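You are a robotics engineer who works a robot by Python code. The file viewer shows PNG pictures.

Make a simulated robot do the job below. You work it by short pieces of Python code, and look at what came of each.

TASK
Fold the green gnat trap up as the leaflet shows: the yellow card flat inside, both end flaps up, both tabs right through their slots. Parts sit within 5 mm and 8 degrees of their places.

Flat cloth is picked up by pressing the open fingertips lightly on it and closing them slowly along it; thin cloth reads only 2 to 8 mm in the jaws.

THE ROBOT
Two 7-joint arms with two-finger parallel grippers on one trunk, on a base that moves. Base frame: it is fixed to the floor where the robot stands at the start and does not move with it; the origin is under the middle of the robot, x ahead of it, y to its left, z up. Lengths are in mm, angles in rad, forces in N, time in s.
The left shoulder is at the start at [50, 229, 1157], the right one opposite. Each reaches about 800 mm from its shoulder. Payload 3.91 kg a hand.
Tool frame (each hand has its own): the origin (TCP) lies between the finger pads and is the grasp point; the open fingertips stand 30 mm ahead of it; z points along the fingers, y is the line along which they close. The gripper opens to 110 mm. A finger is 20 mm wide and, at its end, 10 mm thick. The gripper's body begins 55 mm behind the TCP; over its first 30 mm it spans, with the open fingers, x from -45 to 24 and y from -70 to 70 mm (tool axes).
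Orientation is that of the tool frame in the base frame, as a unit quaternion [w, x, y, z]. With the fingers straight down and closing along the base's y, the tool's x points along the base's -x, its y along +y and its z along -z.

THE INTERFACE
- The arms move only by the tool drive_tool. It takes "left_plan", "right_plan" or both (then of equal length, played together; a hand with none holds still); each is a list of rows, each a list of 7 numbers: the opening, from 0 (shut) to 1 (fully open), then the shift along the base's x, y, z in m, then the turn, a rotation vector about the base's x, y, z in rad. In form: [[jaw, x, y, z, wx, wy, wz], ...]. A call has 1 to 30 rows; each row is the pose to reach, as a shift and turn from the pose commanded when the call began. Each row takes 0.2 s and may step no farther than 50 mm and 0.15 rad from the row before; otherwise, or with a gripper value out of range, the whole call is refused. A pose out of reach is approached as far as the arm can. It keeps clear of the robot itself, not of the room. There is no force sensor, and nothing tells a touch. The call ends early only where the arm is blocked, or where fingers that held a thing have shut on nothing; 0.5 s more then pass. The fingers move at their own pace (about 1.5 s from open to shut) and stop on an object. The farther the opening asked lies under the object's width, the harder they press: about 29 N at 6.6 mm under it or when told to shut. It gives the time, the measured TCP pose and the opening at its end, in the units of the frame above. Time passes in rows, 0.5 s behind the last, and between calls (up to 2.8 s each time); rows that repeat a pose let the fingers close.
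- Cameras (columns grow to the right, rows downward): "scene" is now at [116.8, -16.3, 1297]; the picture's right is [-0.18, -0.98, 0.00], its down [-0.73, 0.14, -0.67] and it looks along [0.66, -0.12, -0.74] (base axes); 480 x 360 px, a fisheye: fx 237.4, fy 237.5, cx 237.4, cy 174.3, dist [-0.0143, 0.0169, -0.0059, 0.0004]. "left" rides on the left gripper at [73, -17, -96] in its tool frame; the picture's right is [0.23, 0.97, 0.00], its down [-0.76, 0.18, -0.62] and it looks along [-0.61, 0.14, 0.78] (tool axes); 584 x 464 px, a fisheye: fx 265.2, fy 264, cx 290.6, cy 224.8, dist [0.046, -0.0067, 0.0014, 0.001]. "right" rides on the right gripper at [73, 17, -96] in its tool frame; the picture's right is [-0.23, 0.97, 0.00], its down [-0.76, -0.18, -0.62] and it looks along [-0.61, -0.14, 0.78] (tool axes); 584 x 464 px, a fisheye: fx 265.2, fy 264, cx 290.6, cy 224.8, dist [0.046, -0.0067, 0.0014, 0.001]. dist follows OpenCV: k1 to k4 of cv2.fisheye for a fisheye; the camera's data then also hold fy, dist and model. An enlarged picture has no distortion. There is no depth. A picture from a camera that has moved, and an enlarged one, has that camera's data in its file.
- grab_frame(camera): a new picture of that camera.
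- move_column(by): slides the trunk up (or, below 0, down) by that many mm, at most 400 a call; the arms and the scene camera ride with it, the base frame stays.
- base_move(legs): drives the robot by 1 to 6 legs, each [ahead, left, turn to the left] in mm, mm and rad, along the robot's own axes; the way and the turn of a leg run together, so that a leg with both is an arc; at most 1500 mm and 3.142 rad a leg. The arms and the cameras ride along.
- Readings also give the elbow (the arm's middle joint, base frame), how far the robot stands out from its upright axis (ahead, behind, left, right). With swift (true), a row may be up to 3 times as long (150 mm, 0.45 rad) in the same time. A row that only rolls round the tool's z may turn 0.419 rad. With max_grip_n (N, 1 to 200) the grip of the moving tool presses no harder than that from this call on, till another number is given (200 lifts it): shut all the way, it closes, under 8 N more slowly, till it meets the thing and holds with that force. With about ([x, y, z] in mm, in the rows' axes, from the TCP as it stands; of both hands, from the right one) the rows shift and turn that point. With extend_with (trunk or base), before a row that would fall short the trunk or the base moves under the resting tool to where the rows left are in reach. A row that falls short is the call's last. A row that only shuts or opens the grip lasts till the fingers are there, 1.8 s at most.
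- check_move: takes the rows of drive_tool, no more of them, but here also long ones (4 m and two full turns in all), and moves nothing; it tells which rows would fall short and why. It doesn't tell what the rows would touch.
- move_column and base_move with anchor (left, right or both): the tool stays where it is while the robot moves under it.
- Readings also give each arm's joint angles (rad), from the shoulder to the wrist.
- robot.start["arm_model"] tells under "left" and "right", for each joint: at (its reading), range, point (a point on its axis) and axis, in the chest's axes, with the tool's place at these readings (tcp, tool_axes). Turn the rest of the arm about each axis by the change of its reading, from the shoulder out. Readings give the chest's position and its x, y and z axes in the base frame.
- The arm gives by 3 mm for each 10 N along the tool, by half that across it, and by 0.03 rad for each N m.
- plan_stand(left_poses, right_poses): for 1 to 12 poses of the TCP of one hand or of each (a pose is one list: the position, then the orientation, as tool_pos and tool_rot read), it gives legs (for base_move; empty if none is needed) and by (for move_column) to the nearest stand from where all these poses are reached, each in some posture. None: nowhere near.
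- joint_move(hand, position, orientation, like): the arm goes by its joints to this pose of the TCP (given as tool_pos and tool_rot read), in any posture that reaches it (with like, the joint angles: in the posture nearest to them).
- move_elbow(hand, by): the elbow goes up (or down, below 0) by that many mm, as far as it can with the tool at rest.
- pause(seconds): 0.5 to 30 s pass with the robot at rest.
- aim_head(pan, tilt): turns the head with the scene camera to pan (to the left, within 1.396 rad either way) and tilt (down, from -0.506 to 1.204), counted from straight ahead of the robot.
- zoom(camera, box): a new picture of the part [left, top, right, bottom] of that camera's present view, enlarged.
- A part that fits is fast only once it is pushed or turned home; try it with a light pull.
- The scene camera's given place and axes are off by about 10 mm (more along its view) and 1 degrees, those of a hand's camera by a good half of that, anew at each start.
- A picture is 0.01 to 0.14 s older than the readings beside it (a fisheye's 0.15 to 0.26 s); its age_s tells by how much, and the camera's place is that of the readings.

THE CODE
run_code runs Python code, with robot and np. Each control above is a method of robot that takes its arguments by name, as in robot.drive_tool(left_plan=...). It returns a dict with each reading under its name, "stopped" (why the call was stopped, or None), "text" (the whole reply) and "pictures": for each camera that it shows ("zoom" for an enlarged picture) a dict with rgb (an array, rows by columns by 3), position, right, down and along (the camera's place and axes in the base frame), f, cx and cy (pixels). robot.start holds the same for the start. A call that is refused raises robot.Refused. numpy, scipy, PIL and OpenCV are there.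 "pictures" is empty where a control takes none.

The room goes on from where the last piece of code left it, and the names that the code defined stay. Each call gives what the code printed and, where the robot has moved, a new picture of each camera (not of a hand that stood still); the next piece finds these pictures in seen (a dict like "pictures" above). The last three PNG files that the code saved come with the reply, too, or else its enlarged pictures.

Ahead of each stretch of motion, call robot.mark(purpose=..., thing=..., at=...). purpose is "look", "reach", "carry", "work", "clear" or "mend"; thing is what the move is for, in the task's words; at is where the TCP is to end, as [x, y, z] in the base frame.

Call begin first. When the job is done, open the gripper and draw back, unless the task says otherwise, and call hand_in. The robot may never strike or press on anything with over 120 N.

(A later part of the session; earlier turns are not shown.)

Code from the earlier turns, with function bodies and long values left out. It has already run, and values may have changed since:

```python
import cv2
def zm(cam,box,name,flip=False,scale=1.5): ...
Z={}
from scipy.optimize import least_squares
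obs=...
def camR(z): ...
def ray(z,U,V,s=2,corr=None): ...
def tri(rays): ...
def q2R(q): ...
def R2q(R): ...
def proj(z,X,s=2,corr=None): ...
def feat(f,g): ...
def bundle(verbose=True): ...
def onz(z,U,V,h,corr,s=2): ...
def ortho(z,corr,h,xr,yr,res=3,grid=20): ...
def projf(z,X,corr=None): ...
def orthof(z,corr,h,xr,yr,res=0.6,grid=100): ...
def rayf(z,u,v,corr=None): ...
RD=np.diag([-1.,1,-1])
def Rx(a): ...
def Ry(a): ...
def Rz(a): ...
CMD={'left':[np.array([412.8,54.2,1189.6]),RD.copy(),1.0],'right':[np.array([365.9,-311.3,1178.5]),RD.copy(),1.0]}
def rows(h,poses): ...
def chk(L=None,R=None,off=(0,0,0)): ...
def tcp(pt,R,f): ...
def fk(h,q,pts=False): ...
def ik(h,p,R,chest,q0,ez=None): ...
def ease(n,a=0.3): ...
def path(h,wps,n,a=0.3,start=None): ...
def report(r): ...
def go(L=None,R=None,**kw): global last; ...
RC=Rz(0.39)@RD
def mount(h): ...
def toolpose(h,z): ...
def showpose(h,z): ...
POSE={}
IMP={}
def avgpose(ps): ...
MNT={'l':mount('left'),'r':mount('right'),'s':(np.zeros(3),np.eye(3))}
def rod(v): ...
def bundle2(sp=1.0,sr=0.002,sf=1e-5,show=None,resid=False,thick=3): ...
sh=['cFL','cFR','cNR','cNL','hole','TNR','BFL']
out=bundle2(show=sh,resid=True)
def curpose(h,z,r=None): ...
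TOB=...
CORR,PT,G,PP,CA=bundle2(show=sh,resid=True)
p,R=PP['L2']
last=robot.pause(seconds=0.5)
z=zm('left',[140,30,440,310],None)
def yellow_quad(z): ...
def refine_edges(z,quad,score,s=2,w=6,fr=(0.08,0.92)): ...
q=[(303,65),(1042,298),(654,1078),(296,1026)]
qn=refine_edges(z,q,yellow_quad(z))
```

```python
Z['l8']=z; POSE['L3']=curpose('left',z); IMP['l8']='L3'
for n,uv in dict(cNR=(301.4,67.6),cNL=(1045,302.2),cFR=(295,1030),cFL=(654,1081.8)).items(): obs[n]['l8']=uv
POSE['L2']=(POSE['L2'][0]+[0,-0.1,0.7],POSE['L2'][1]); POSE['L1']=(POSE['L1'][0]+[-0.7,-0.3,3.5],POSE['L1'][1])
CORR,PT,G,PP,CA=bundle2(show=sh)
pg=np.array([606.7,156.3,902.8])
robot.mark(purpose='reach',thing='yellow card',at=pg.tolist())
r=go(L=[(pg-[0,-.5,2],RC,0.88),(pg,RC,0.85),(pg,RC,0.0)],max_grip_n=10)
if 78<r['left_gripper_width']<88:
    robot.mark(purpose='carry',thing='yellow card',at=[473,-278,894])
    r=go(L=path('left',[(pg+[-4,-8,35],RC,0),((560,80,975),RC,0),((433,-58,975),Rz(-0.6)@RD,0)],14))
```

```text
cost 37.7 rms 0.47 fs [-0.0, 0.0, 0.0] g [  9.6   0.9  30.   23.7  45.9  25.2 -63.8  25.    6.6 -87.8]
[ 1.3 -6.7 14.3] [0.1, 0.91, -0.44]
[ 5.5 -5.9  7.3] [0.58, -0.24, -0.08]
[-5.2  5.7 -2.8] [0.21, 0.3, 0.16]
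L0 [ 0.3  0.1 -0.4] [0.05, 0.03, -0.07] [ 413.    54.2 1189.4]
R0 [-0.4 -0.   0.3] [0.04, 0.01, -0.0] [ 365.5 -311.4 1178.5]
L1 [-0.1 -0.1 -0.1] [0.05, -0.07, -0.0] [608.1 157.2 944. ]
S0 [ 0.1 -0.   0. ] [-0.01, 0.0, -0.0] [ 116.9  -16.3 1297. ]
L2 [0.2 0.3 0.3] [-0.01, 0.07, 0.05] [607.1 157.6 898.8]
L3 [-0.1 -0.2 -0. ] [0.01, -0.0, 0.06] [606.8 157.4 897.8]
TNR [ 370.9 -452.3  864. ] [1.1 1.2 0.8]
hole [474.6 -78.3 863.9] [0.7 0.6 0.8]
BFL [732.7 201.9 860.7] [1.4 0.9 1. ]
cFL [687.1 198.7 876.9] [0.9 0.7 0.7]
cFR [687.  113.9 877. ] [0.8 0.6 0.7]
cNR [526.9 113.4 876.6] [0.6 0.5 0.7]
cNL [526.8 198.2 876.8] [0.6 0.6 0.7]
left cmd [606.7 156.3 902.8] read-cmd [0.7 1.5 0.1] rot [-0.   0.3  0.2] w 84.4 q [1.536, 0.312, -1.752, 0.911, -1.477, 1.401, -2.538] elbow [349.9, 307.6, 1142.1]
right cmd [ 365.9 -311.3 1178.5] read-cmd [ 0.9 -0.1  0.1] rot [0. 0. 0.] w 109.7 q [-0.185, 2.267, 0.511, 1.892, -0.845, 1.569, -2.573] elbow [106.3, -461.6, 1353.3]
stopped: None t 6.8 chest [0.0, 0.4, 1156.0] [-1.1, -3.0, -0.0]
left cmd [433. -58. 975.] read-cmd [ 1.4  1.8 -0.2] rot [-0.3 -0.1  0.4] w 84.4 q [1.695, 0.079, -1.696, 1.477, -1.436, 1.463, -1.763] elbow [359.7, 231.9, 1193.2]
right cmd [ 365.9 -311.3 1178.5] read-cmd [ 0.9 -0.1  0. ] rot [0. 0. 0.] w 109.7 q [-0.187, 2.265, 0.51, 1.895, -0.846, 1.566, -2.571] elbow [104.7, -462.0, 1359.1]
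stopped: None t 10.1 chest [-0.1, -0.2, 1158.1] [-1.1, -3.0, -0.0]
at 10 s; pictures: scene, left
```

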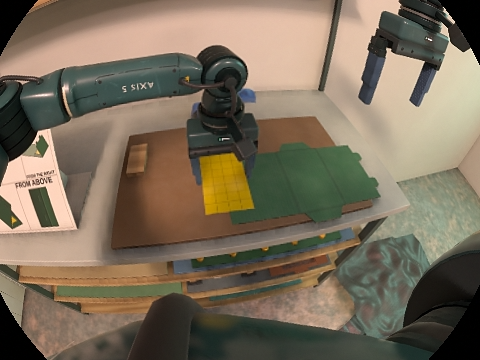

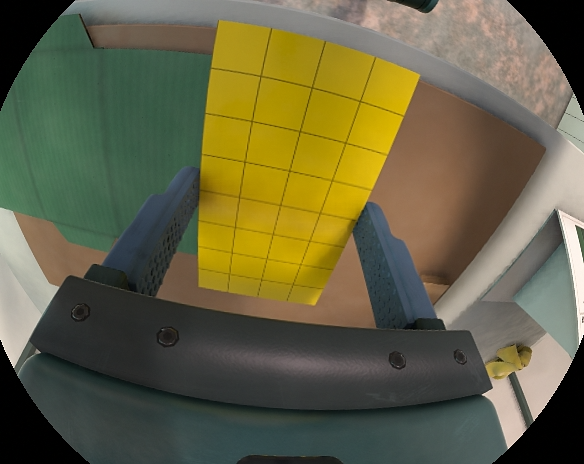

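```python
robot.mark(purpose='carry',thing='yellow card',at=[473,-278,894])
last=robot.base_move(legs=[[40,-220,0]]); print(last['text'])
for h in CMD: CMD[h][0]=CMD[h][0]+[40,-220,0]
report(last)
Z['l9']=zm('left',[110,20,470,330],'a.png',scale=2); showpose('left',Z['l9'])
Z['s10']=zm('scene',[115,90,335,290],'b.png',scale=2)
Z['r5']=zm('right',[330,20,584,274],'c.png',scale=2); showpose('right',Z['r5'])
print(Z['s10']['position'],camR(Z['s10']).round(4).tolist())
```

```text
clock: 16.3
left_tool_pos: [472.7, -278.5, 974.7]
left_tool_rot: [0.0, 0.005, 1.0, -0.001]
left_gripper_width: 84.4
left_joint angles: [1.696, 0.073, -1.698, 1.475, -1.436, 1.466, -1.761]
left_elbow: [400.4, 11.2, 1193.8]
right_tool_pos: [404.6, -530.8, 1179.3]
right_tool_rot: [0.0, 0.002, 1.0, 0.001]
right_gripper_width: 109.7
right_joint angles: [-0.187, 2.265, 0.51, 1.894, -0.846, 1.566, -2.571]
right_elbow: [141.0, -679.8, 1354.4]
trunk travel left (down, up): [-378.0, 125.0]
robot x, y, heading: [45.1, -219.9, -0.007]
stands out: [478.0, 295.0, 295.0, 536.0]
chest position: [39.5, -218.4, 1156.3]
chest axes: [[1.0, -0.0049, -0.0002], [0.0049, 1.0, 0.0004], [0.0001, -0.0004, 1.0]]
head pan, tilt: [-0.185, 0.836]
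left cmd [ 473. -278.  975.] read-cmd [-0.3 -0.5 -0.3] rot [-0.1  0.   0. ] w 84.4 q [1.696, 0.073, -1.698, 1.475, -1.436, 1.466, -1.761] elbow [400.4, 11.2, 1193.8]
right cmd [ 405.9 -531.3 1178.5] read-cmd [-1.3  0.5  0.8] rot [ 0.1  0.  -0.2] w 109.7 q [-0.187, 2.265, 0.51, 1.894, -0.846, 1.566, -2.571] elbow [141.0, -679.8, 1354.4]
stopped: None t 16.3 chest [39.5, -218.4, 1156.3] [45.1, -219.9, -0.007]
left cam-derived [ 473.4 -278.3  975. ] minus cmd [ 0.4 -0.3  0. ] [0.09, 0.16, -0.03]
right cam-derived [ 404.3 -531.6 1179.1] minus cmd [-1.6 -0.3  0.6] [0.02, 0.04, -0.31]
[ 156.8 -235.8 1297.8] [[-0.1885, -0.7286, 0.6585], [-0.9821, 0.1401, -0.1262], [-0.0004, -0.6705, -0.7419]]
at 16 s; pictures: scene, right, left, a.png, b.png, c.png
```

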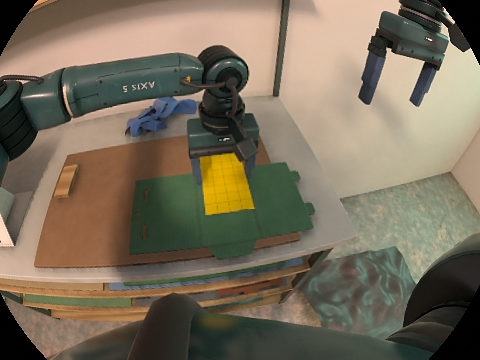

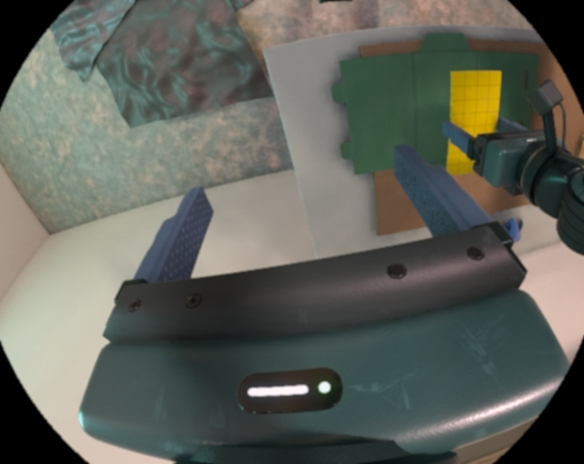

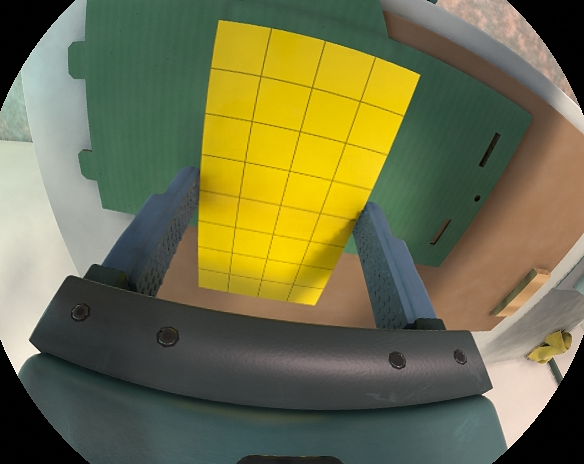

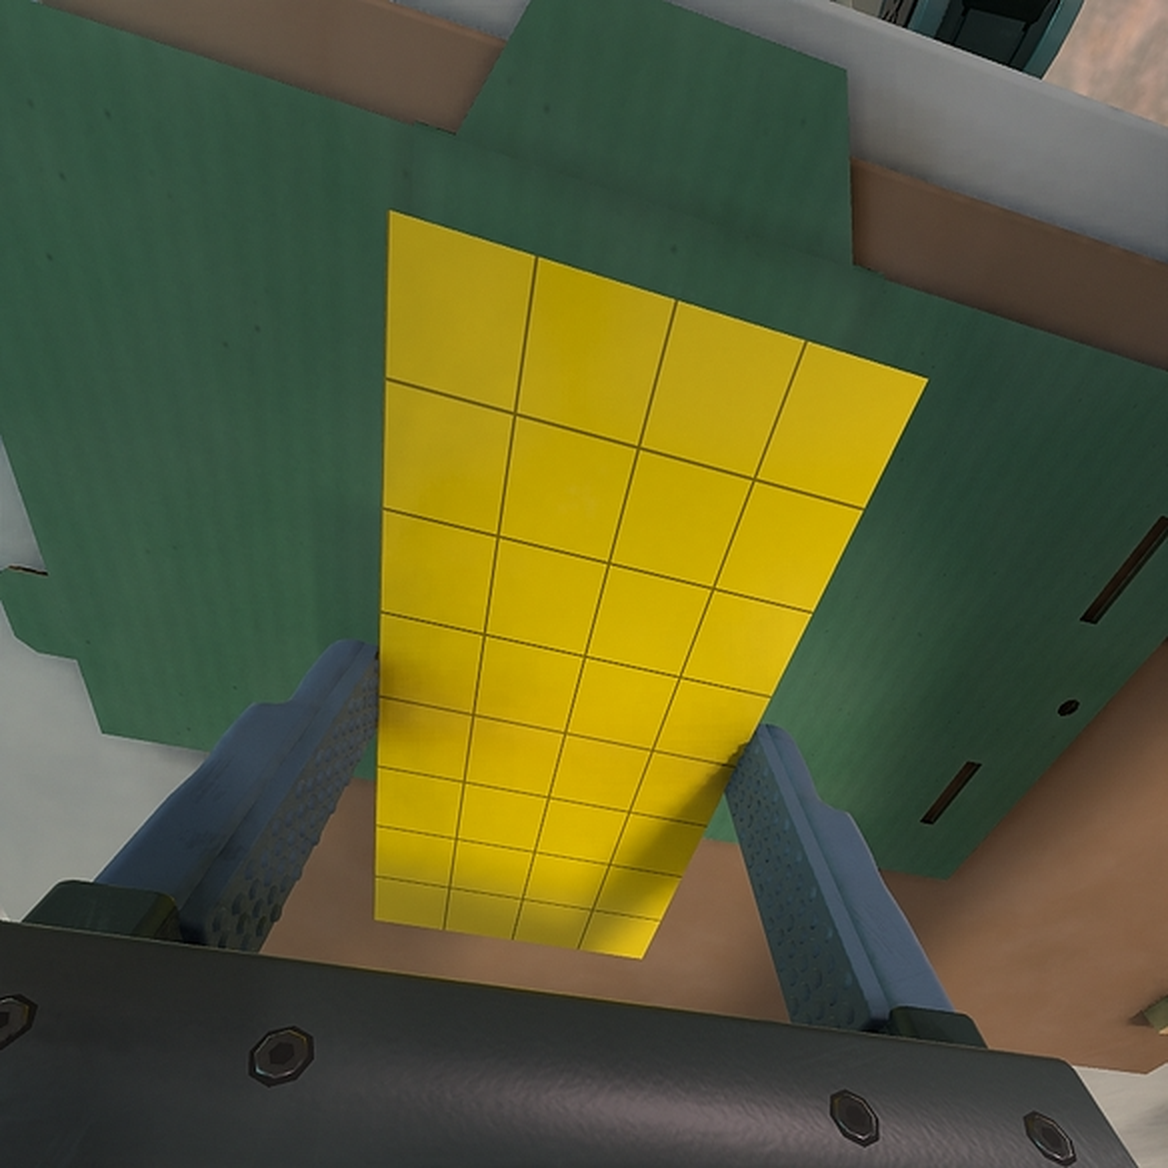

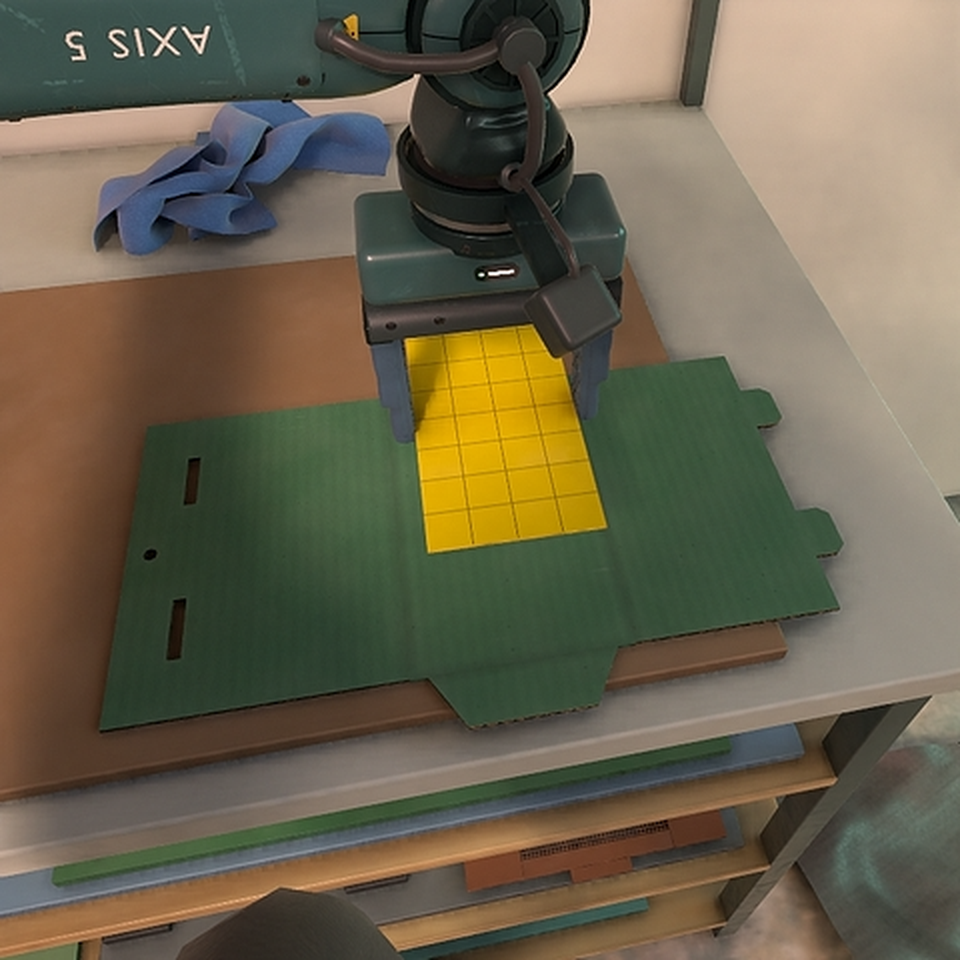

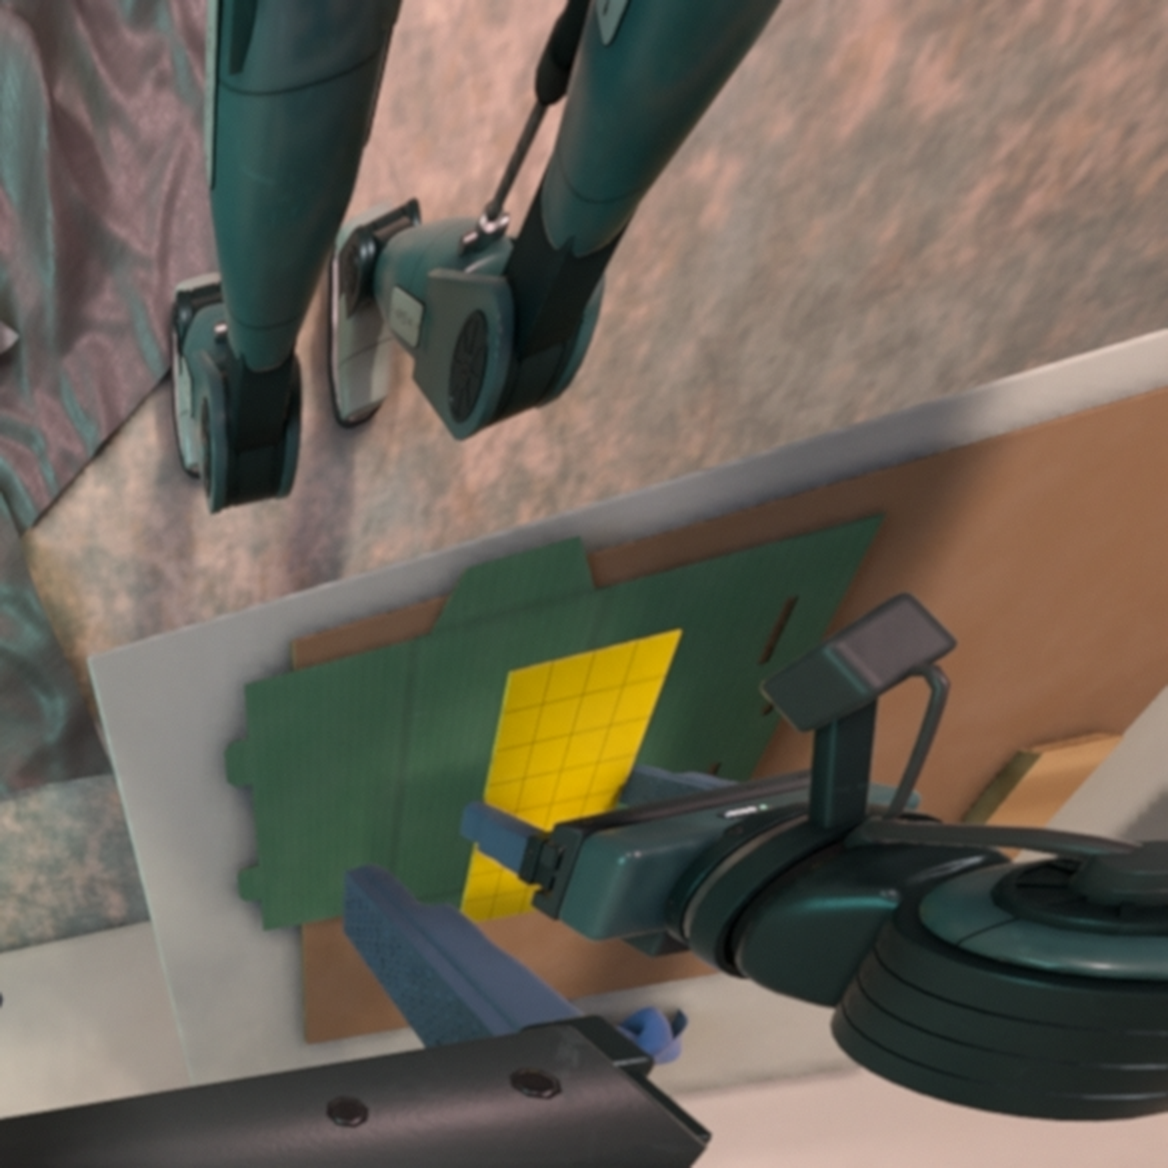

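```python
POSE['L4']=curpose('left',Z['l9']); POSE['R1']=curpose('right',Z['r5']); POSE['S1']=(np.array(Z['s10']['position']),camR(Z['s10']))
IMP.update(l9='L4',r5='R1',s10='S1')
def add(k,**kw):
    for n,uv in kw.items(): obs.setdefault(n,{})[k]=uv
add('l9',NF_L=(847,70),NF_L0=(854,263),NF_R0=(456,133),TFR=(101,733),SFL=(948,879),hole=(1068,707),sN2=(1079,620),sN1=(1097,624),sF3=(966,761),sF4=(981,764),sF1=(933,824),sF2=(919,822),
    xNR=(391,210),xNL=(929,379),xFL=(642,959),xFR=(375,919))
add('s10',SFL=(146,426),SNL=(99,729),TFR=(724,356),TNR=(839,606),hole=(150,554),NF_L=(470,725),NF_R=(602,705),NF_L0=(428,677),NF_R0=(617,647),sN1=(172,600),sN2=(186,599),sN3=(180,658),sN4=(166,660),sF1=(188,458),sF2=(201,457),sF3=(196,503),sF4=(183,505),BNR=(788,648),xNL=(427,551),xNR=(607,526))
add('r5',SNL=(881,515),TNR=(245,686),TFR=(264,929),NF_L=(582,537),NF_R=(469,569),NF_L0=(594,587),NF_R0=(431,633),xNR=(510,672),xNL=(682,629))
TOB+=[('L4',('sc',0,1),'s10',(391,326)),('L4',('sc',1,1),'s10',(439,321)),('L4',('led',),'s10',(482,274)),('L4',('led',),'r5',(763,806)),('L4',('sc',1,-1),'l9',(281,1056)),('L4',('sc',1,1),'l9',(855,1118)),('L4',('sc',0,1),'l9',(1050,1139))]
CORR,PT,G,PP,CA=bundle2(resid=True)
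p,R=PP['L4']
for n in ('xNR','xNL','xFL','xFR'): print(n,R.T@(PT[n]-p))
```

```text
code18:45: RuntimeWarning: invalid value encountered in sqrt
  x=sol.x; C,D,PP,CA=unpack(x); sd=np.sqrt(np.diag(np.linalg.inv(sol.jac.T@sol.jac)))
cost 56.6 rms 0.51 fs [-0.0, 0.0, 0.0] g [  9.6   0.9  30.   23.7  45.9  25.2 -63.8  25.    6.6 -87.7]
[ 0.5 -6.7 14.7] [0.09, 0.97, -0.47]
[ 5.5 -5.9  7.3] [0.55, -0.22, -0.06]
[-5.2  5.7 -2.7] [0.25, 0.32, 0.15]
L0 [ 0.3  0.1 -0.5] [0.0, 0.05, -0.06] [ 413.1   54.3 1189.3]
R0 [-0.1  0.   0.4] [0.01, -0.02, -0.02] [ 365.8 -311.3 1178.6]
L1 [ 0.  -0.1 -0.1] [0.04, -0.06, 0.0] [608.2 157.2 944. ]
S0 [-0.  -0.6  0.2] [0.03, -0.02, 0.01] [ 116.8  -16.9 1297.2]
L2 [0.3 0.2 0.3] [-0.02, 0.07, 0.06] [607.2 157.5 898.8]
L3 [-0.  -0.2 -0.1] [0.01, 0.0, 0.07] [606.9 157.4 897.8]
L4 [-0.6  0.6  0.1] [0.08, -0.07, -0.01] [ 472.4 -277.8  975. ]
R1 [-0.1 -0.7 -0.1] [0.07, 0.06, 0.03] [ 404.3 -531.8 1179.1]
S1 [ 0.1  0.6 -0.2] [-0.04, 0.02, -0.02] [ 156.9 -235.2 1297.6]
SFL [574.2 -66.1 864.1] [0.8 0.6 0.7]
SNL [375.6 -64.4 863.8] [0.6 0.6 0.7]
TFR [ 569.9 -454.4  864.1] [1.  0.9 0.7]
TNR [ 371.4 -452.4  864. ] [0.8 0.9 0.7]
hole [474.8 -78.3 864. ] [0.6 0.5 0.7]
NF_L [ 343.6 -242.6  864.3] [0.7 0.6 0.8]
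NF_R [ 342.4 -308.5  864.1] [0.7 0.7 0.7]
NF_L0 [ 372.3 -225.3  864. ] [0.6 0.6 0.7]
NF_R0 [ 371.4 -326.2  864. ] [0.7 0.7 0.7]
FF_L [ 603. -244.  864.] [1.1 0.8 0.7]
FF_R [ 601.7 -311.4  864. ] [1.  0.9 0.7]
FF_L0 [ 573.7 -228.   864. ] [0.9 0.7 0.7]
FF_R0 [ 572.7 -328.5  864. ] [0.9 0.8 0.7]
sN1 [442.4 -93.4 864.1] [0.6 0.6 0.7]
sN2 [ 442.3 -100.3  864. ] [0.6 0.6 0.7]
sN3 [ 407. -100.  864.] [0.6 0.6 0.7]
sN4 [407.3 -93.  863.9] [0.7 0.6 0.7]
sF1 [542.4 -94.4 864.1] [0.8 0.6 0.7]
sF2 [ 542.3 -101.7  864.1] [0.8 0.6 0.7]
sF3 [ 506.9 -101.2  863.9] [0.7 0.6 0.7]
sF4 [506.9 -94.  863.9] [0.7 0.6 0.7]
BNR [ 354.7 -415.5  860.8] [1.  1.2 0.9]
BFR [ 732.7 -416.7  860.8] [3.  2.4 0.9]
BFL [732.8 201.9 860.7] [1.3 0.9 0.9]
cFL [687.2 198.7 876.9] [0.8 0.6 0.7]
cFR [687.2 113.9 877. ] [0.8 0.6 0.7]
cNR [527.1 113.4 876.5] [0.6 0.5 0.7]
cNL [526.9 198.2 876.8] [0.6 0.6 0.7]
BNL [356.  200.5 860.7] [1.1 1.5 0.9]
xNR [ 392.1 -318.9  947.2] [0.6 0.7 1.1]
xNL [ 393.5 -233.9  948.8] [0.6 0.7 1. ]
xFL [  31.4 -412.  1325.4] [nan nan nan]
xFR [ 567.1 -324.4  938.2] [nan nan nan]
('NF_R', 's10') [-2.8 -0.9]
('NF_R', 'r5') [-1.7 -1.2]
xNR [ 79.8 -42.   27.8]
xNL [79.3 43.  26.3]
xFL [ 439.6 -138.5 -350.4]
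xFR [-95.2 -45.6  36.7]
at 16 s; pictures: none, as the robot has not moved
```

```python
cq=[obs[n]['l9'] for n in ('xNR','xNL','xFL','xFR')]
for n in ('xFL','xFR'): obs.pop(n)
def cam_of(c,pose):
    t,M=MNT[c]; p,R=pose; cc=CORR[c]; return p+R@(t+M@cc[:3]),R@M@rod(cc[3:])
def pj(z,cam,X):
    c=(np.asarray(X,float)-cam[0])@cam[1]
    return np.stack([(c[...,0]/c[...,2]*z['f']+z['cx']+.5)*2-.5,(c[...,1]/c[...,2]*z['f']+z['cy']+.5)*2-.5],-1)
def ry(z,cam,U,V):
    d=cam[1]@np.array([((U+.5)/2-.5-z['cx'])/z['f'],((V+.5)/2-.5-z['cy'])/z['f'],1]); return cam[0],d/np.linalg.norm(d)
def oz(z,cam,U,V,h):
    p,d=ry(z,cam,U,V); return p+d*(h-p[2])/d[2]
CARD=np.array([[-80,-42.5,0],[-80,42.5,0],[80,42.5,0],[80,-42.5,0]])
def f(x):
    X=x[:3]+CARD@rod(x[3:]).T
    return np.r_[(pj(Z['l9'],CA['L4'],X)-cq).ravel(),(pj(Z['s10'],CA['S1'],X[:2])-[(607,526),(427,551)]).ravel()*.3]
s=least_squares(f,[473,-277,948,0,0,0]); print(s.x[:3],np.degrees(s.x[3:]),s.fun); print('card - tcp',s.x[:3]-PP['L4'][0])
print(oz(Z['l9'],CA['L4'],415,121,864),oz(Z['l9'],CA['L4'],886,274,864))
print((PT['NF_L0']+PT['NF_R0']+PT['FF_L0']+PT['FF_R0'])/4,(PT['NF_L']+PT['NF_R']+PT['FF_L']+PT['FF_R'])/4)
```

```text
[ 472.8 -277.5  948.7] [ 0.3 -0.5 -1. ] [-0.1  0.1  0.   0.   0.5 -0.1 -0.5 -0.2 -0.2  0.1 -0.1  0.1]
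card - tcp [  0.4   0.3 -26.3]
[ 371.6 -335.5  864. ] [ 372.5 -216.2  864. ]
[ 472.5 -277.   864. ] [ 472.7 -276.6  864.1]
at 16 s; pictures: none, as the robot has not moved
```

```python
CMD['left'][0]=np.array([472.5,-278.4,975.]); CMD['left'][1]=Rz(-0.28)@CMD['left'][1]
CMD['right'][0]=np.array([404.3,-531.5,1179.]); CMD['right'][1]=Rz(-0.28)@CMD['right'][1]
RP=Rz(-0.4)@Ry(0.3)@RD; pp=np.array([472.2,-277.4,894.6])
robot.mark(purpose='carry',thing='yellow card',at=pp.tolist())
r=go(L=path('left',[(pp,RP,0)],10,a=0.45))
robot.mark(purpose='clear',thing='yellow card',at=pp.tolist())
r=go(L=[(pp,RP,0.88)])
last=robot.pause(seconds=0.5)
Z['l10']=zm('left',[110,20,470,330],'a.png',scale=2); showpose('left',Z['l10'])
POSE['L5']=curpose('left',Z['l10']); IMP['l10']='L5'
```

```text
left cmd [ 472.2 -277.4  894.6] read-cmd [-0.9  0.4 -0.2] rot [-0.  -0.3  0.4] w 84.3 q [1.564, 0.058, -1.796, 1.452, -1.55, 1.347, -1.745] elbow [405.8, 5.6, 1150.6]
right cmd [ 404.3 -531.5 1179. ] read-cmd [0.1 1.2 0.5] rot [0.  0.  0.1] w 109.7 q [-0.187, 2.265, 0.51, 1.894, -0.846, 1.566, -2.571] elbow [141.0, -679.8, 1354.4]
stopped: None t 18.5 chest [39.3, -218.0, 1156.4] [45.1, -219.8, -0.007]
left cmd [ 472.2 -277.4  894.6] read-cmd [-1.   0.3 -0.2] rot [-0.  -0.3  0.4] w 96.5 q [1.564, 0.058, -1.796, 1.452, -1.552, 1.347, -1.745] elbow [405.8, 5.6, 1150.6]
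right cmd [ 404.3 -531.5 1179. ] read-cmd [0.1 1.1 0.5] rot [0.  0.  0.1] w 109.7 q [-0.187, 2.265, 0.51, 1.894, -0.846, 1.566, -2.571] elbow [141.0, -679.8, 1354.4]
stopped: None t 19.1 chest [39.3, -218.1, 1156.3] [45.1, -219.9, -0.007]
left cam-derived [ 471.6 -277.5  894.8] minus cmd [-0.6 -0.1  0.2] [0.02, -0.23, 0.36]
at 20 s; pictures: scene, left, a.png
```

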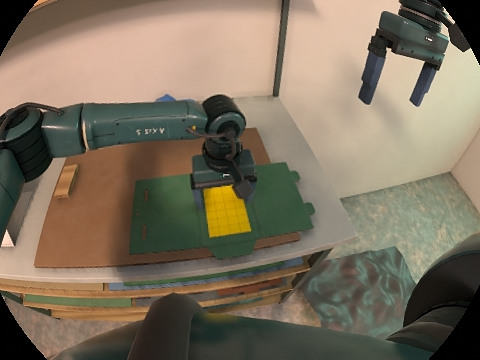

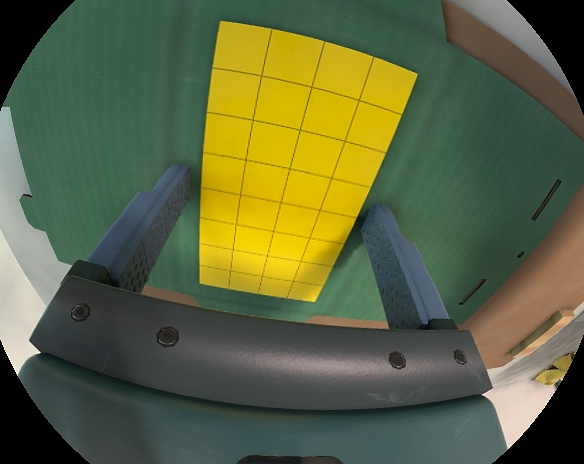

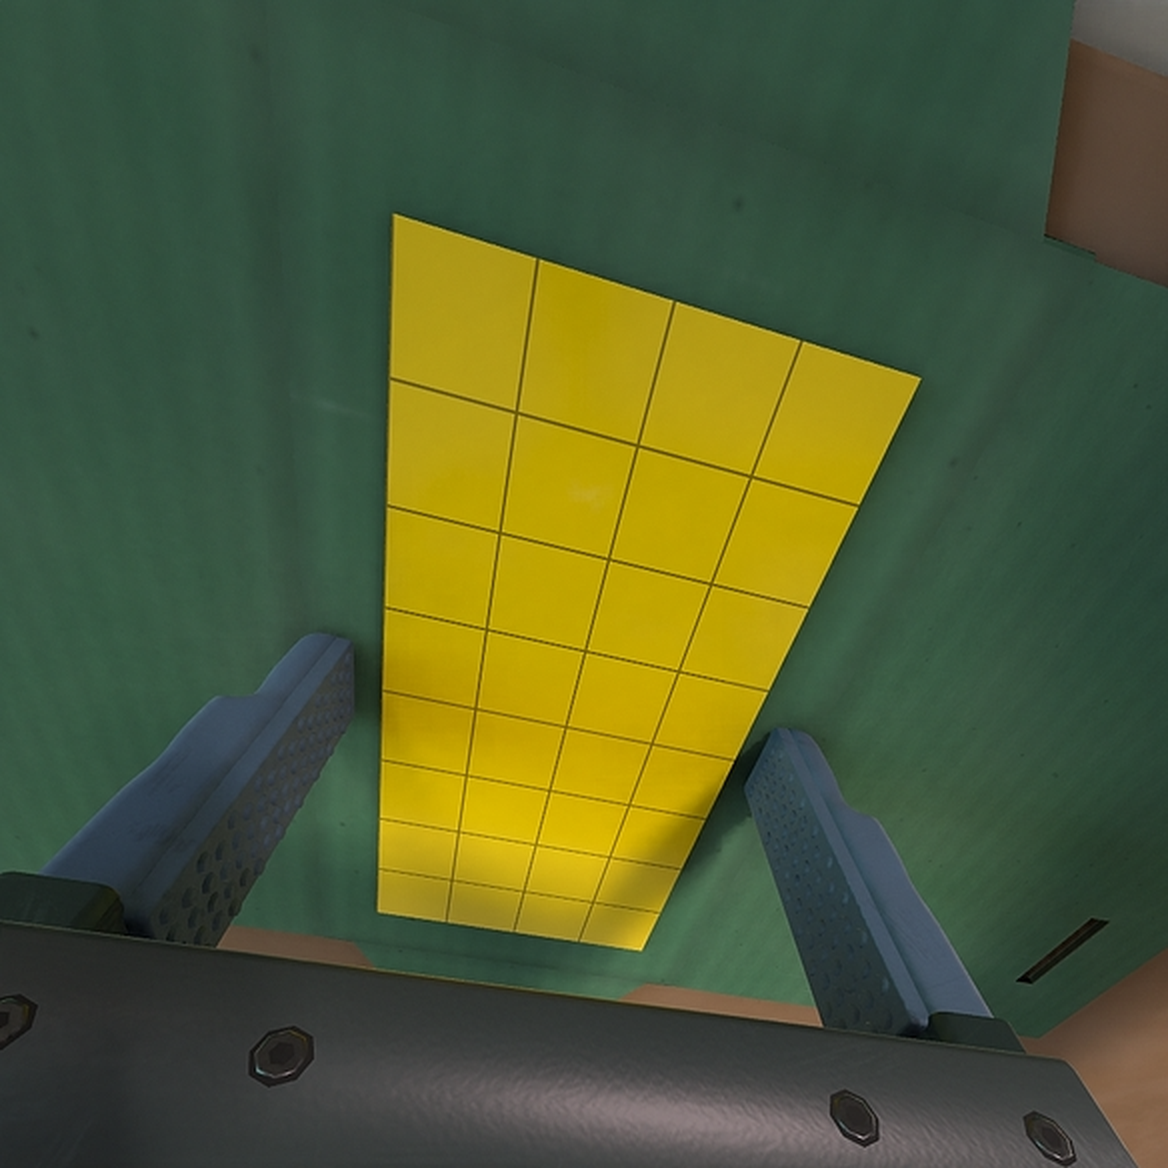

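```python
cam=cam_of('l',POSE['L5'])
cq=[(395,213),(921,378),(642,951),(378,912)]
s=least_squares(lambda x:(pj(Z['l10'],cam,x[:3]+CARD@rod(x[3:]).T)-cq).ravel(),[473,-277,866,0,0,0]); print(s.x[:3],np.degrees(s.x[3:]),s.fun)
print(oz(Z['l10'],cam,1044,236,s.x[2]-2),PT['NF_L0'],POSE['L5'][0])
def box(xr,yr,zr): return np.array([[x,y,z] for x in xr for y in yr for z in zr],float)
def parts(h,j):
    w=55*j; sg=-1 if h=='left' else 1
    return {'f+':((-10,10),(w,w+10),(5,30)),'f-':((-10,10),(-w-10,-w),(5,30)),'F+':((-10,10),(w,w+16),(-55,5)),'F-':((-10,10),(-w-16,-w),(-55,5)),
            'body':((-45,25),(-max(62,w+16),max(62,w+16)),(-112,-55)),'cam':((58,112),(sg*17-20,sg*17+20),(-140,-85)),'wrist':((-50,50),(-50,50),(-240,-112))}
def lowest(h,pl):
    return [round(min((p+box(*b)@R.T)[:,2].min() for b in parts(h,j).values()),1) for p,R,j in pl]
YAW=-0.57
RH=Rz(YAW)@Rx(-45)@Rz(90)@RD
ph=tcp((473,-229.5,864),RH,(-9.6,0,30)); print(ph)
pl1=path('left',[(pp+[0,2,22],RP,0.88),(ph+[0,-10,40],Rz(YAW)@Rx(-35)@Rz(72)@RD,0.88),(ph+[0,0,10],RH,0.88)],22,a=0.2)
pl1+=[(ph+[0,0,d],RH,0.88) for d in (6,2.5,0,-1.5,-2.5,-3)]
print([float(v) for v in lowest('left',pl1)]); chk(L=pl1)
```

```text
[ 471.9 -277.   865.6] [-0.  -0.3 -0.3] [ 0.   0.3  0.2 -0.2  0.2 -0.2 -0.6 -0.1]
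[ 372.4 -225.5  863.6] [ 372.3 -225.3  864. ] [ 471.4 -277.2  894.6]
[ 473.1 -215.1  892. ]
[870.6, 885.9, 886.8, 887.1, 887.3, 887.4, 887.4, 887.4, 887.5, 887.6, 887.8, 888.1, 888.6, 889.2, 889.9, 890.9, 892.1, 889.7, 884.0, 878.4, 874.8, 873.7, 869.7, 866.2, 863.7, 862.2, 861.2, 860.7]
every row is in reach
at 20 s; pictures: scene
```

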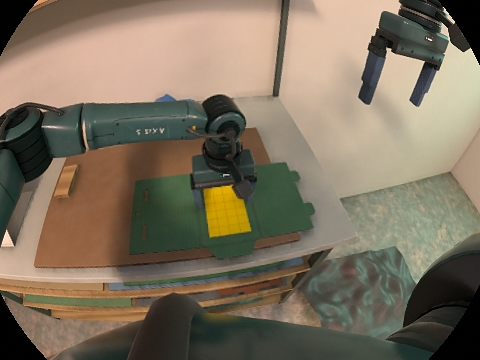

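```python
robot.mark(purpose='reach',thing='green gnat trap (hold its floor down beside the card)',at=(ph+[0,0,-3]).tolist())
r=go(L=pl1)
Z['l11']=zm('left',[60,0,520,330],'a.png',scale=2); showpose('left',Z['l11'])
POSE['L6']=curpose('left',Z['l11']); IMP['l11']='L6'
Z['s11']=zm('scene',[115,110,335,290],'b.png',scale=2); IMP['s11']='S1'
```

```text
left cmd [ 473.1 -215.1  889. ] read-cmd [-0.7 -0.5  3.1] rot [-0.1  0.   0.2] w 96.5 q [1.262, 0.653, -1.597, 1.778, -1.401, 0.726, -0.658] elbow [336.9, 181.2, 1078.0]
right cmd [ 404.3 -531.5 1179. ] read-cmd [-0.3  0.5  0.1] rot [0.  0.  0.1] w 109.7 q [-0.187, 2.265, 0.51, 1.895, -0.846, 1.566, -2.571] elbow [141.0, -679.8, 1354.4]
stopped: None t 25.3 chest [39.4, -217.8, 1158.2] [45.0, -219.8, -0.007]
left cam-derived [ 472.3 -215.1  891.7] minus cmd [-0.9 -0.   2.7] [-0.15, -0.01, 0.12]
at 25 s; pictures: scene, left, a.png, b.png
```

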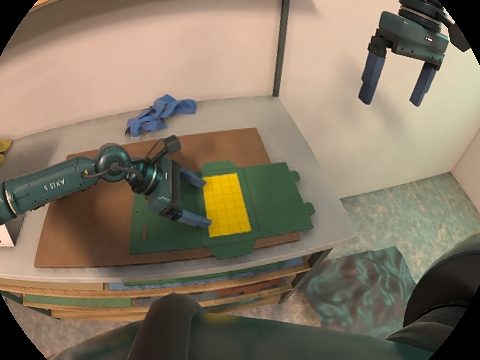

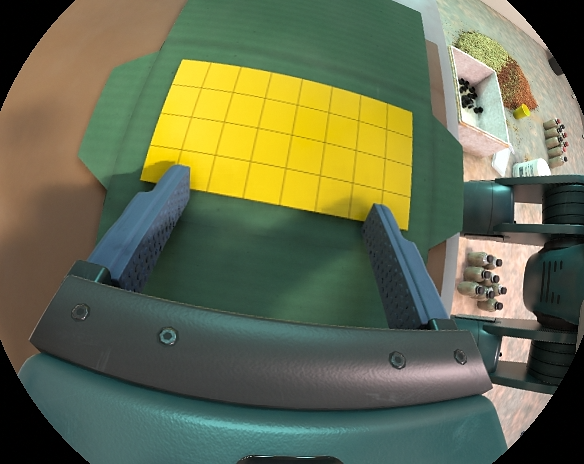

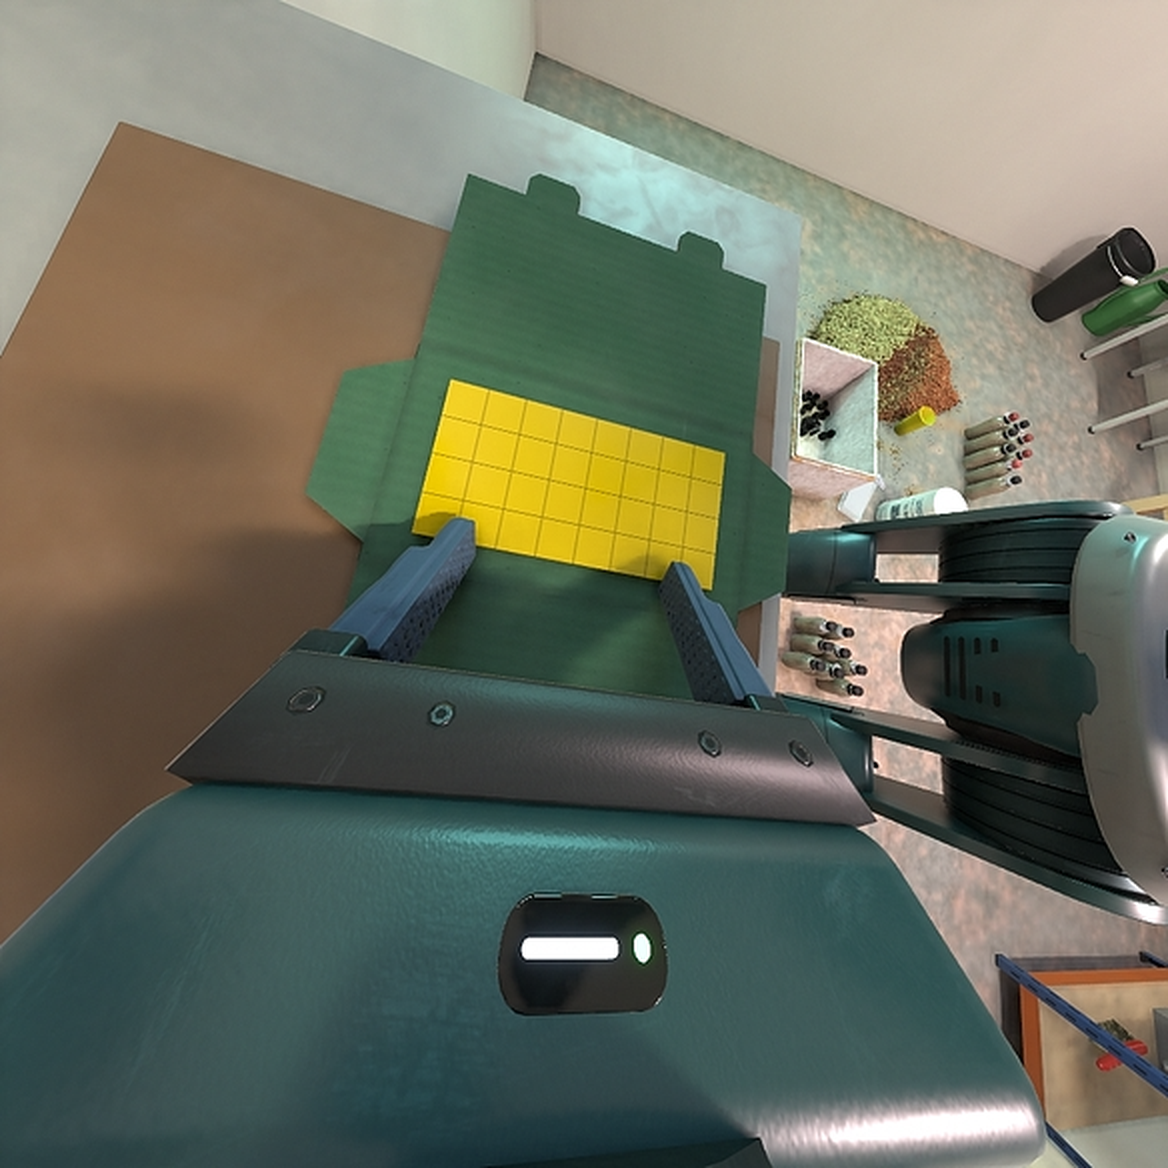

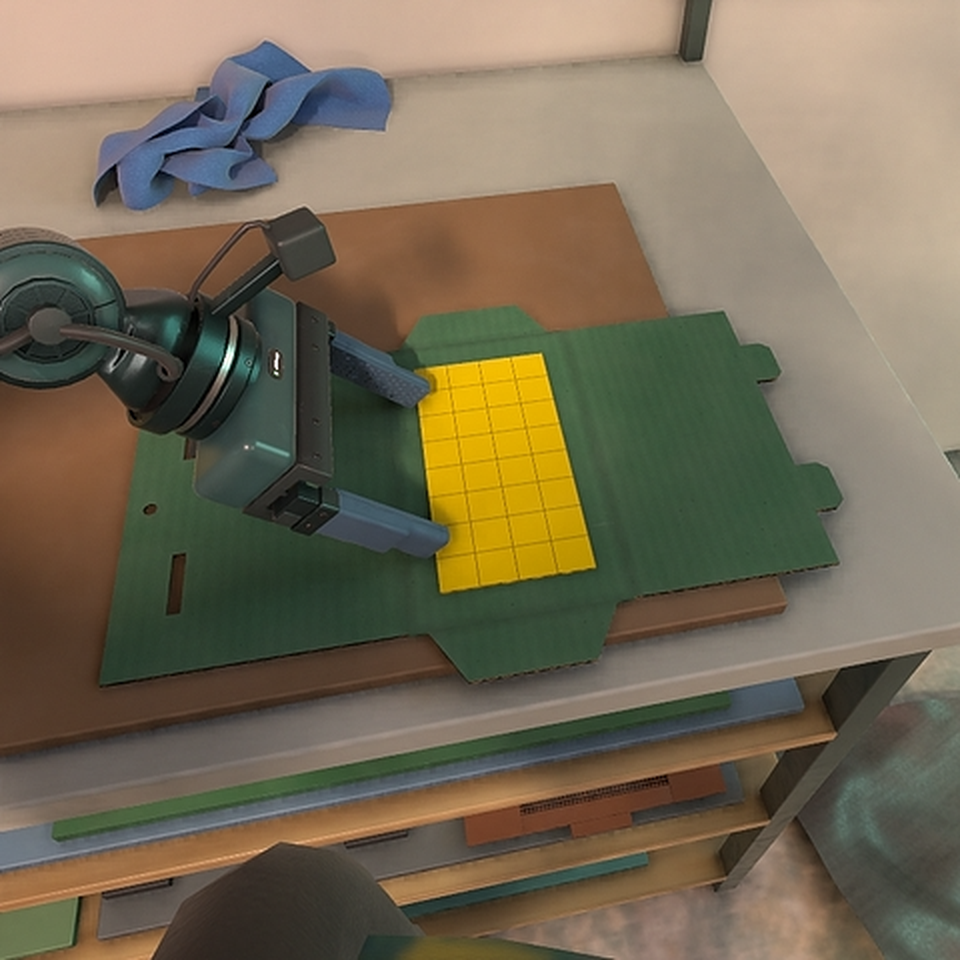

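```python
ch=np.array([39.4,-218.2,1157.]); q0=np.array(last['right_joint angles'])
RF=Rz(YAW)@RD
for tgt in ([610,-290,970],[560,-380,1030]):
    q1,e,el,w=ik('right',tgt,RF,ch,np.array([1.39,0.15,-1.22,1.01,-1.9,1.74,-2.34]),ez=10); print(q1.round(2).tolist(),e,el)
    for t in np.linspace(0,1,9):
        p,R,P=fk('right',q0+(q1-q0)*t,True); print(p+ch,R[:,2].round(2).tolist(),'wrist',P[5]+ch,'elbow',P[3]+ch)
chk(R=[((610,-290,970),RF,0)])
chk(R=[((450,-500,970),RF,0),((610,-290,970),RF,0)])
```

```text
[1.61, 0.24, -1.63, 1.08, -1.52, 1.54, -2.29] 0.000328524379783111 [ 395.3 -500.5 1166.8]
[ 405.2 -529.2 1177.9] [-0.0, 0.0, -1.0] wrist [ 405.4 -529.5 1367.9] elbow [ 144.8 -679.2 1356. ]
[ 410.8 -617.9 1164. ] [0.11, 0.18, -0.98] wrist [ 390.2 -652.9 1349.6] elbow [ 103.7 -725.5 1294.2]
[ 418.6 -669.1 1110.7] [0.17, 0.36, -0.92] wrist [ 386.6 -737.3 1285.1] elbow [  93.9 -751.9 1217.4]
[ 444.3 -667.7 1039.5] [0.16, 0.51, -0.84] wrist [ 413.7 -764.8 1199.9] elbow [ 118.6 -756.1 1142.6]
[ 485.8 -614.9  977.1] [0.08, 0.61, -0.79] wrist [ 470.3 -731.2 1126.5] elbow [ 172.3 -738.1 1086.4]
[ 529.3 -527.6  940. ] [-0.04, 0.63, -0.78] wrist [ 537.3 -646.4 1088.1] elbow [ 242.6 -699.6 1060.5]
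[ 562.8 -430.9  929.5] [-0.15, 0.52, -0.84] wrist [ 590.7 -530.1 1089.1] elbow [ 313.1 -644.  1069.1]
[ 586.4 -347.8  939.6] [-0.15, 0.3, -0.94] wrist [ 615.2 -405.1 1118.4] elbow [ 367.9 -575.9 1108.1]
[ 610. -290.  970.] [0.0, -0.0, -1.0] wrist [ 610. -290. 1160.] elbow [ 395.3 -500.5 1166.8]
[1.6, 0.57, -1.41, 1.47, -1.57, 1.75, -2.23] 0.00044779121394108507 [ 360.4 -598.6 1166.9]
[ 405.2 -529.2 1177.9] [-0.0, 0.0, -1.0] wrist [ 405.4 -529.5 1367.9] elbow [ 144.8 -679.2 1356. ]
[ 400.8 -606.  1169.7] [0.08, 0.12, -0.99] wrist [ 385.4 -628.8 1357.7] elbow [ 103.3 -719.3 1306.2]
[ 399.1 -652.5 1133.2] [0.12, 0.25, -0.96] wrist [ 375.5 -699.6 1315.7] elbow [  87.3 -745.7 1242.9]
[ 412.4 -660.9 1082.8] [0.12, 0.37, -0.92] wrist [ 389.1 -731.2 1257.8] elbow [ 100.1 -756.9 1178.7]
[ 441.6 -632.4 1036.6] [0.07, 0.46, -0.89] wrist [ 427.4 -719.3 1205. ] elbow [ 139.  -752.3 1126.3]
[ 478.5 -575.8 1007.3] [-0.0, 0.48, -0.88] wrist [ 479.2 -666.9 1174.1] elbow [ 196.3 -732.4 1096. ]
[ 513.  -505.4  998.6] [-0.07, 0.41, -0.91] wrist [ 527.1 -583.5 1171.2] elbow [ 260.4 -698.6 1093.5]
[ 539.6 -436.3 1007.3] [-0.09, 0.25, -0.97] wrist [ 556.1 -482.9 1190.7] elbow [ 318.8 -653.1 1118.9]
[ 560. -380. 1030.] [-0.0, -0.0, -1.0] wrist [ 560. -380. 1220.] elbow [ 360.4 -598.6 1166.9]
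right hand would fall short: row 1 (row 1: joint 1, 2 at its end (1 is at the shoulder); short by 139.0 mm and 0.0 rad; another posture of the arm reaches the last pose; with extend_with the robot looks for a place from which the rows are in reach)
right hand would fall short: row 2 (row 2: joint 1, 2 at its end (1 is at the shoulder); short by 130.0 mm and 0.0 rad; another posture of the arm reaches the last pose; with extend_with the robot looks for a place from which the rows are in reach)
at 25 s; pictures: scene
```

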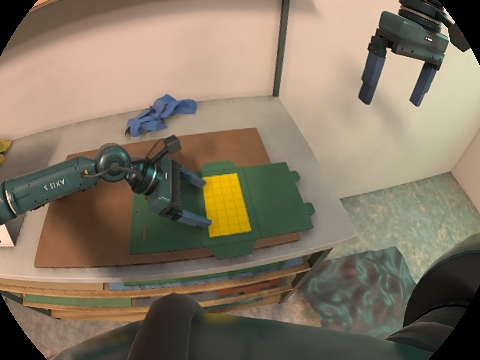

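```python
tgt=[585,-345,1020]
q1,e,el,w=ik('right',tgt,RF,ch,np.array([1.39,0.15,-1.22,1.01,-1.9,1.74,-2.34]),ez=30); print(q1.round(2).tolist())
robot.mark(purpose='reach',thing='far end flap',at=[616,-278,891.5])
last=robot.joint_move(hand='right',position=tgt,orientation=R2q(RF),like=q1.tolist())
CMD['right'][0]=np.array(tgt,float); CMD['right'][1]=RF; report(last)
```

```text
[1.67, 0.44, -1.57, 1.31, -1.49, 1.64, -2.26]
left cmd [ 473.1 -215.1  889. ] read-cmd [-0.5 -0.7  3. ] rot [-0.4  0.   0.2] w 96.5 q [1.269, 0.653, -1.602, 1.777, -1.395, 0.721, -0.66] elbow [336.9, 181.2, 1078.0]
right cmd [ 585. -345. 1020.] read-cmd [-1.3  0.1  1.4] rot [-0.1  0.1  0.1] w 109.7 q [1.67, 0.431, -1.559, 1.3, -1.496, 1.648, -2.265] elbow [375.6, -559.2, 1187.0]
stopped: None t 29.4 chest [38.7, -218.8, 1157.4] [45.0, -219.8, -0.007]
at 29 s; pictures: scene, right
```

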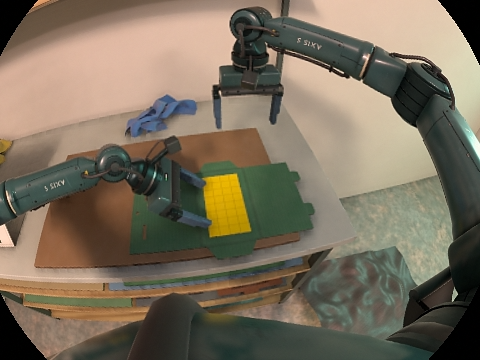

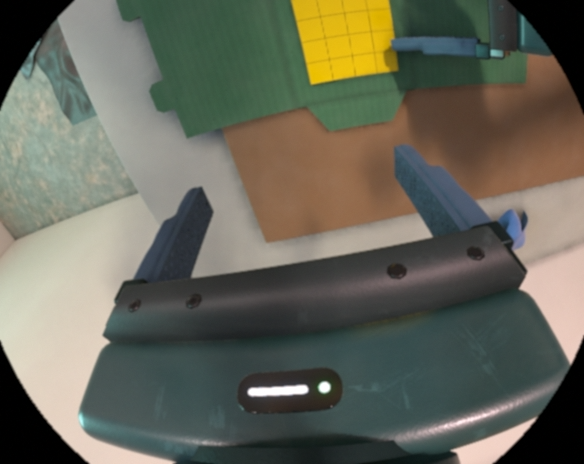

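```python
pf=np.array([616,-277.8,891.4])
robot.mark(purpose='reach',thing='far end flap',at=pf.tolist())
r=go(R=path('right',[((612,-285,945),RF,0.0),(pf,RF,0.0)],14,a=0.4))
last=robot.pause(seconds=0.5)
Z['r6']=zm('right',[170,40,430,300],'a.png',scale=2); showpose('right',Z['r6'])
POSE['R2']=curpose('right',Z['r6']); IMP['r6']='R2'
Z['l12']=zm('left',[40,40,190,190],'b.png',scale=2); POSE['L7']=curpose('left',Z['l12']); IMP['l12']='L7'
```

```text
left cmd [ 473.1 -215.1  889. ] read-cmd [-0.4 -0.8  3.1] rot [-0.4  0.   0.2] w 96.5 q [1.269, 0.653, -1.602, 1.777, -1.395, 0.721, -0.661] elbow [336.9, 181.2, 1078.0]
right cmd [ 616.  -277.8  891.4] read-cmd [ 0.4 -0.5  1.3] rot [-0.2  0.2 -0. ] w 0.1 q [1.461, 0.154, -1.639, 0.951, -1.607, 1.442, -2.334] elbow [394.5, -478.4, 1121.0]
stopped: None t 32.4 chest [38.6, -219.0, 1157.5] [45.1, -219.9, -0.007]
right cam-derived [ 616.4 -276.5  891.2] minus cmd [ 0.4  1.3 -0.2] [-0.01, 0.26, -0.01]
at 33 s; pictures: scene, right, a.png, b.png
```

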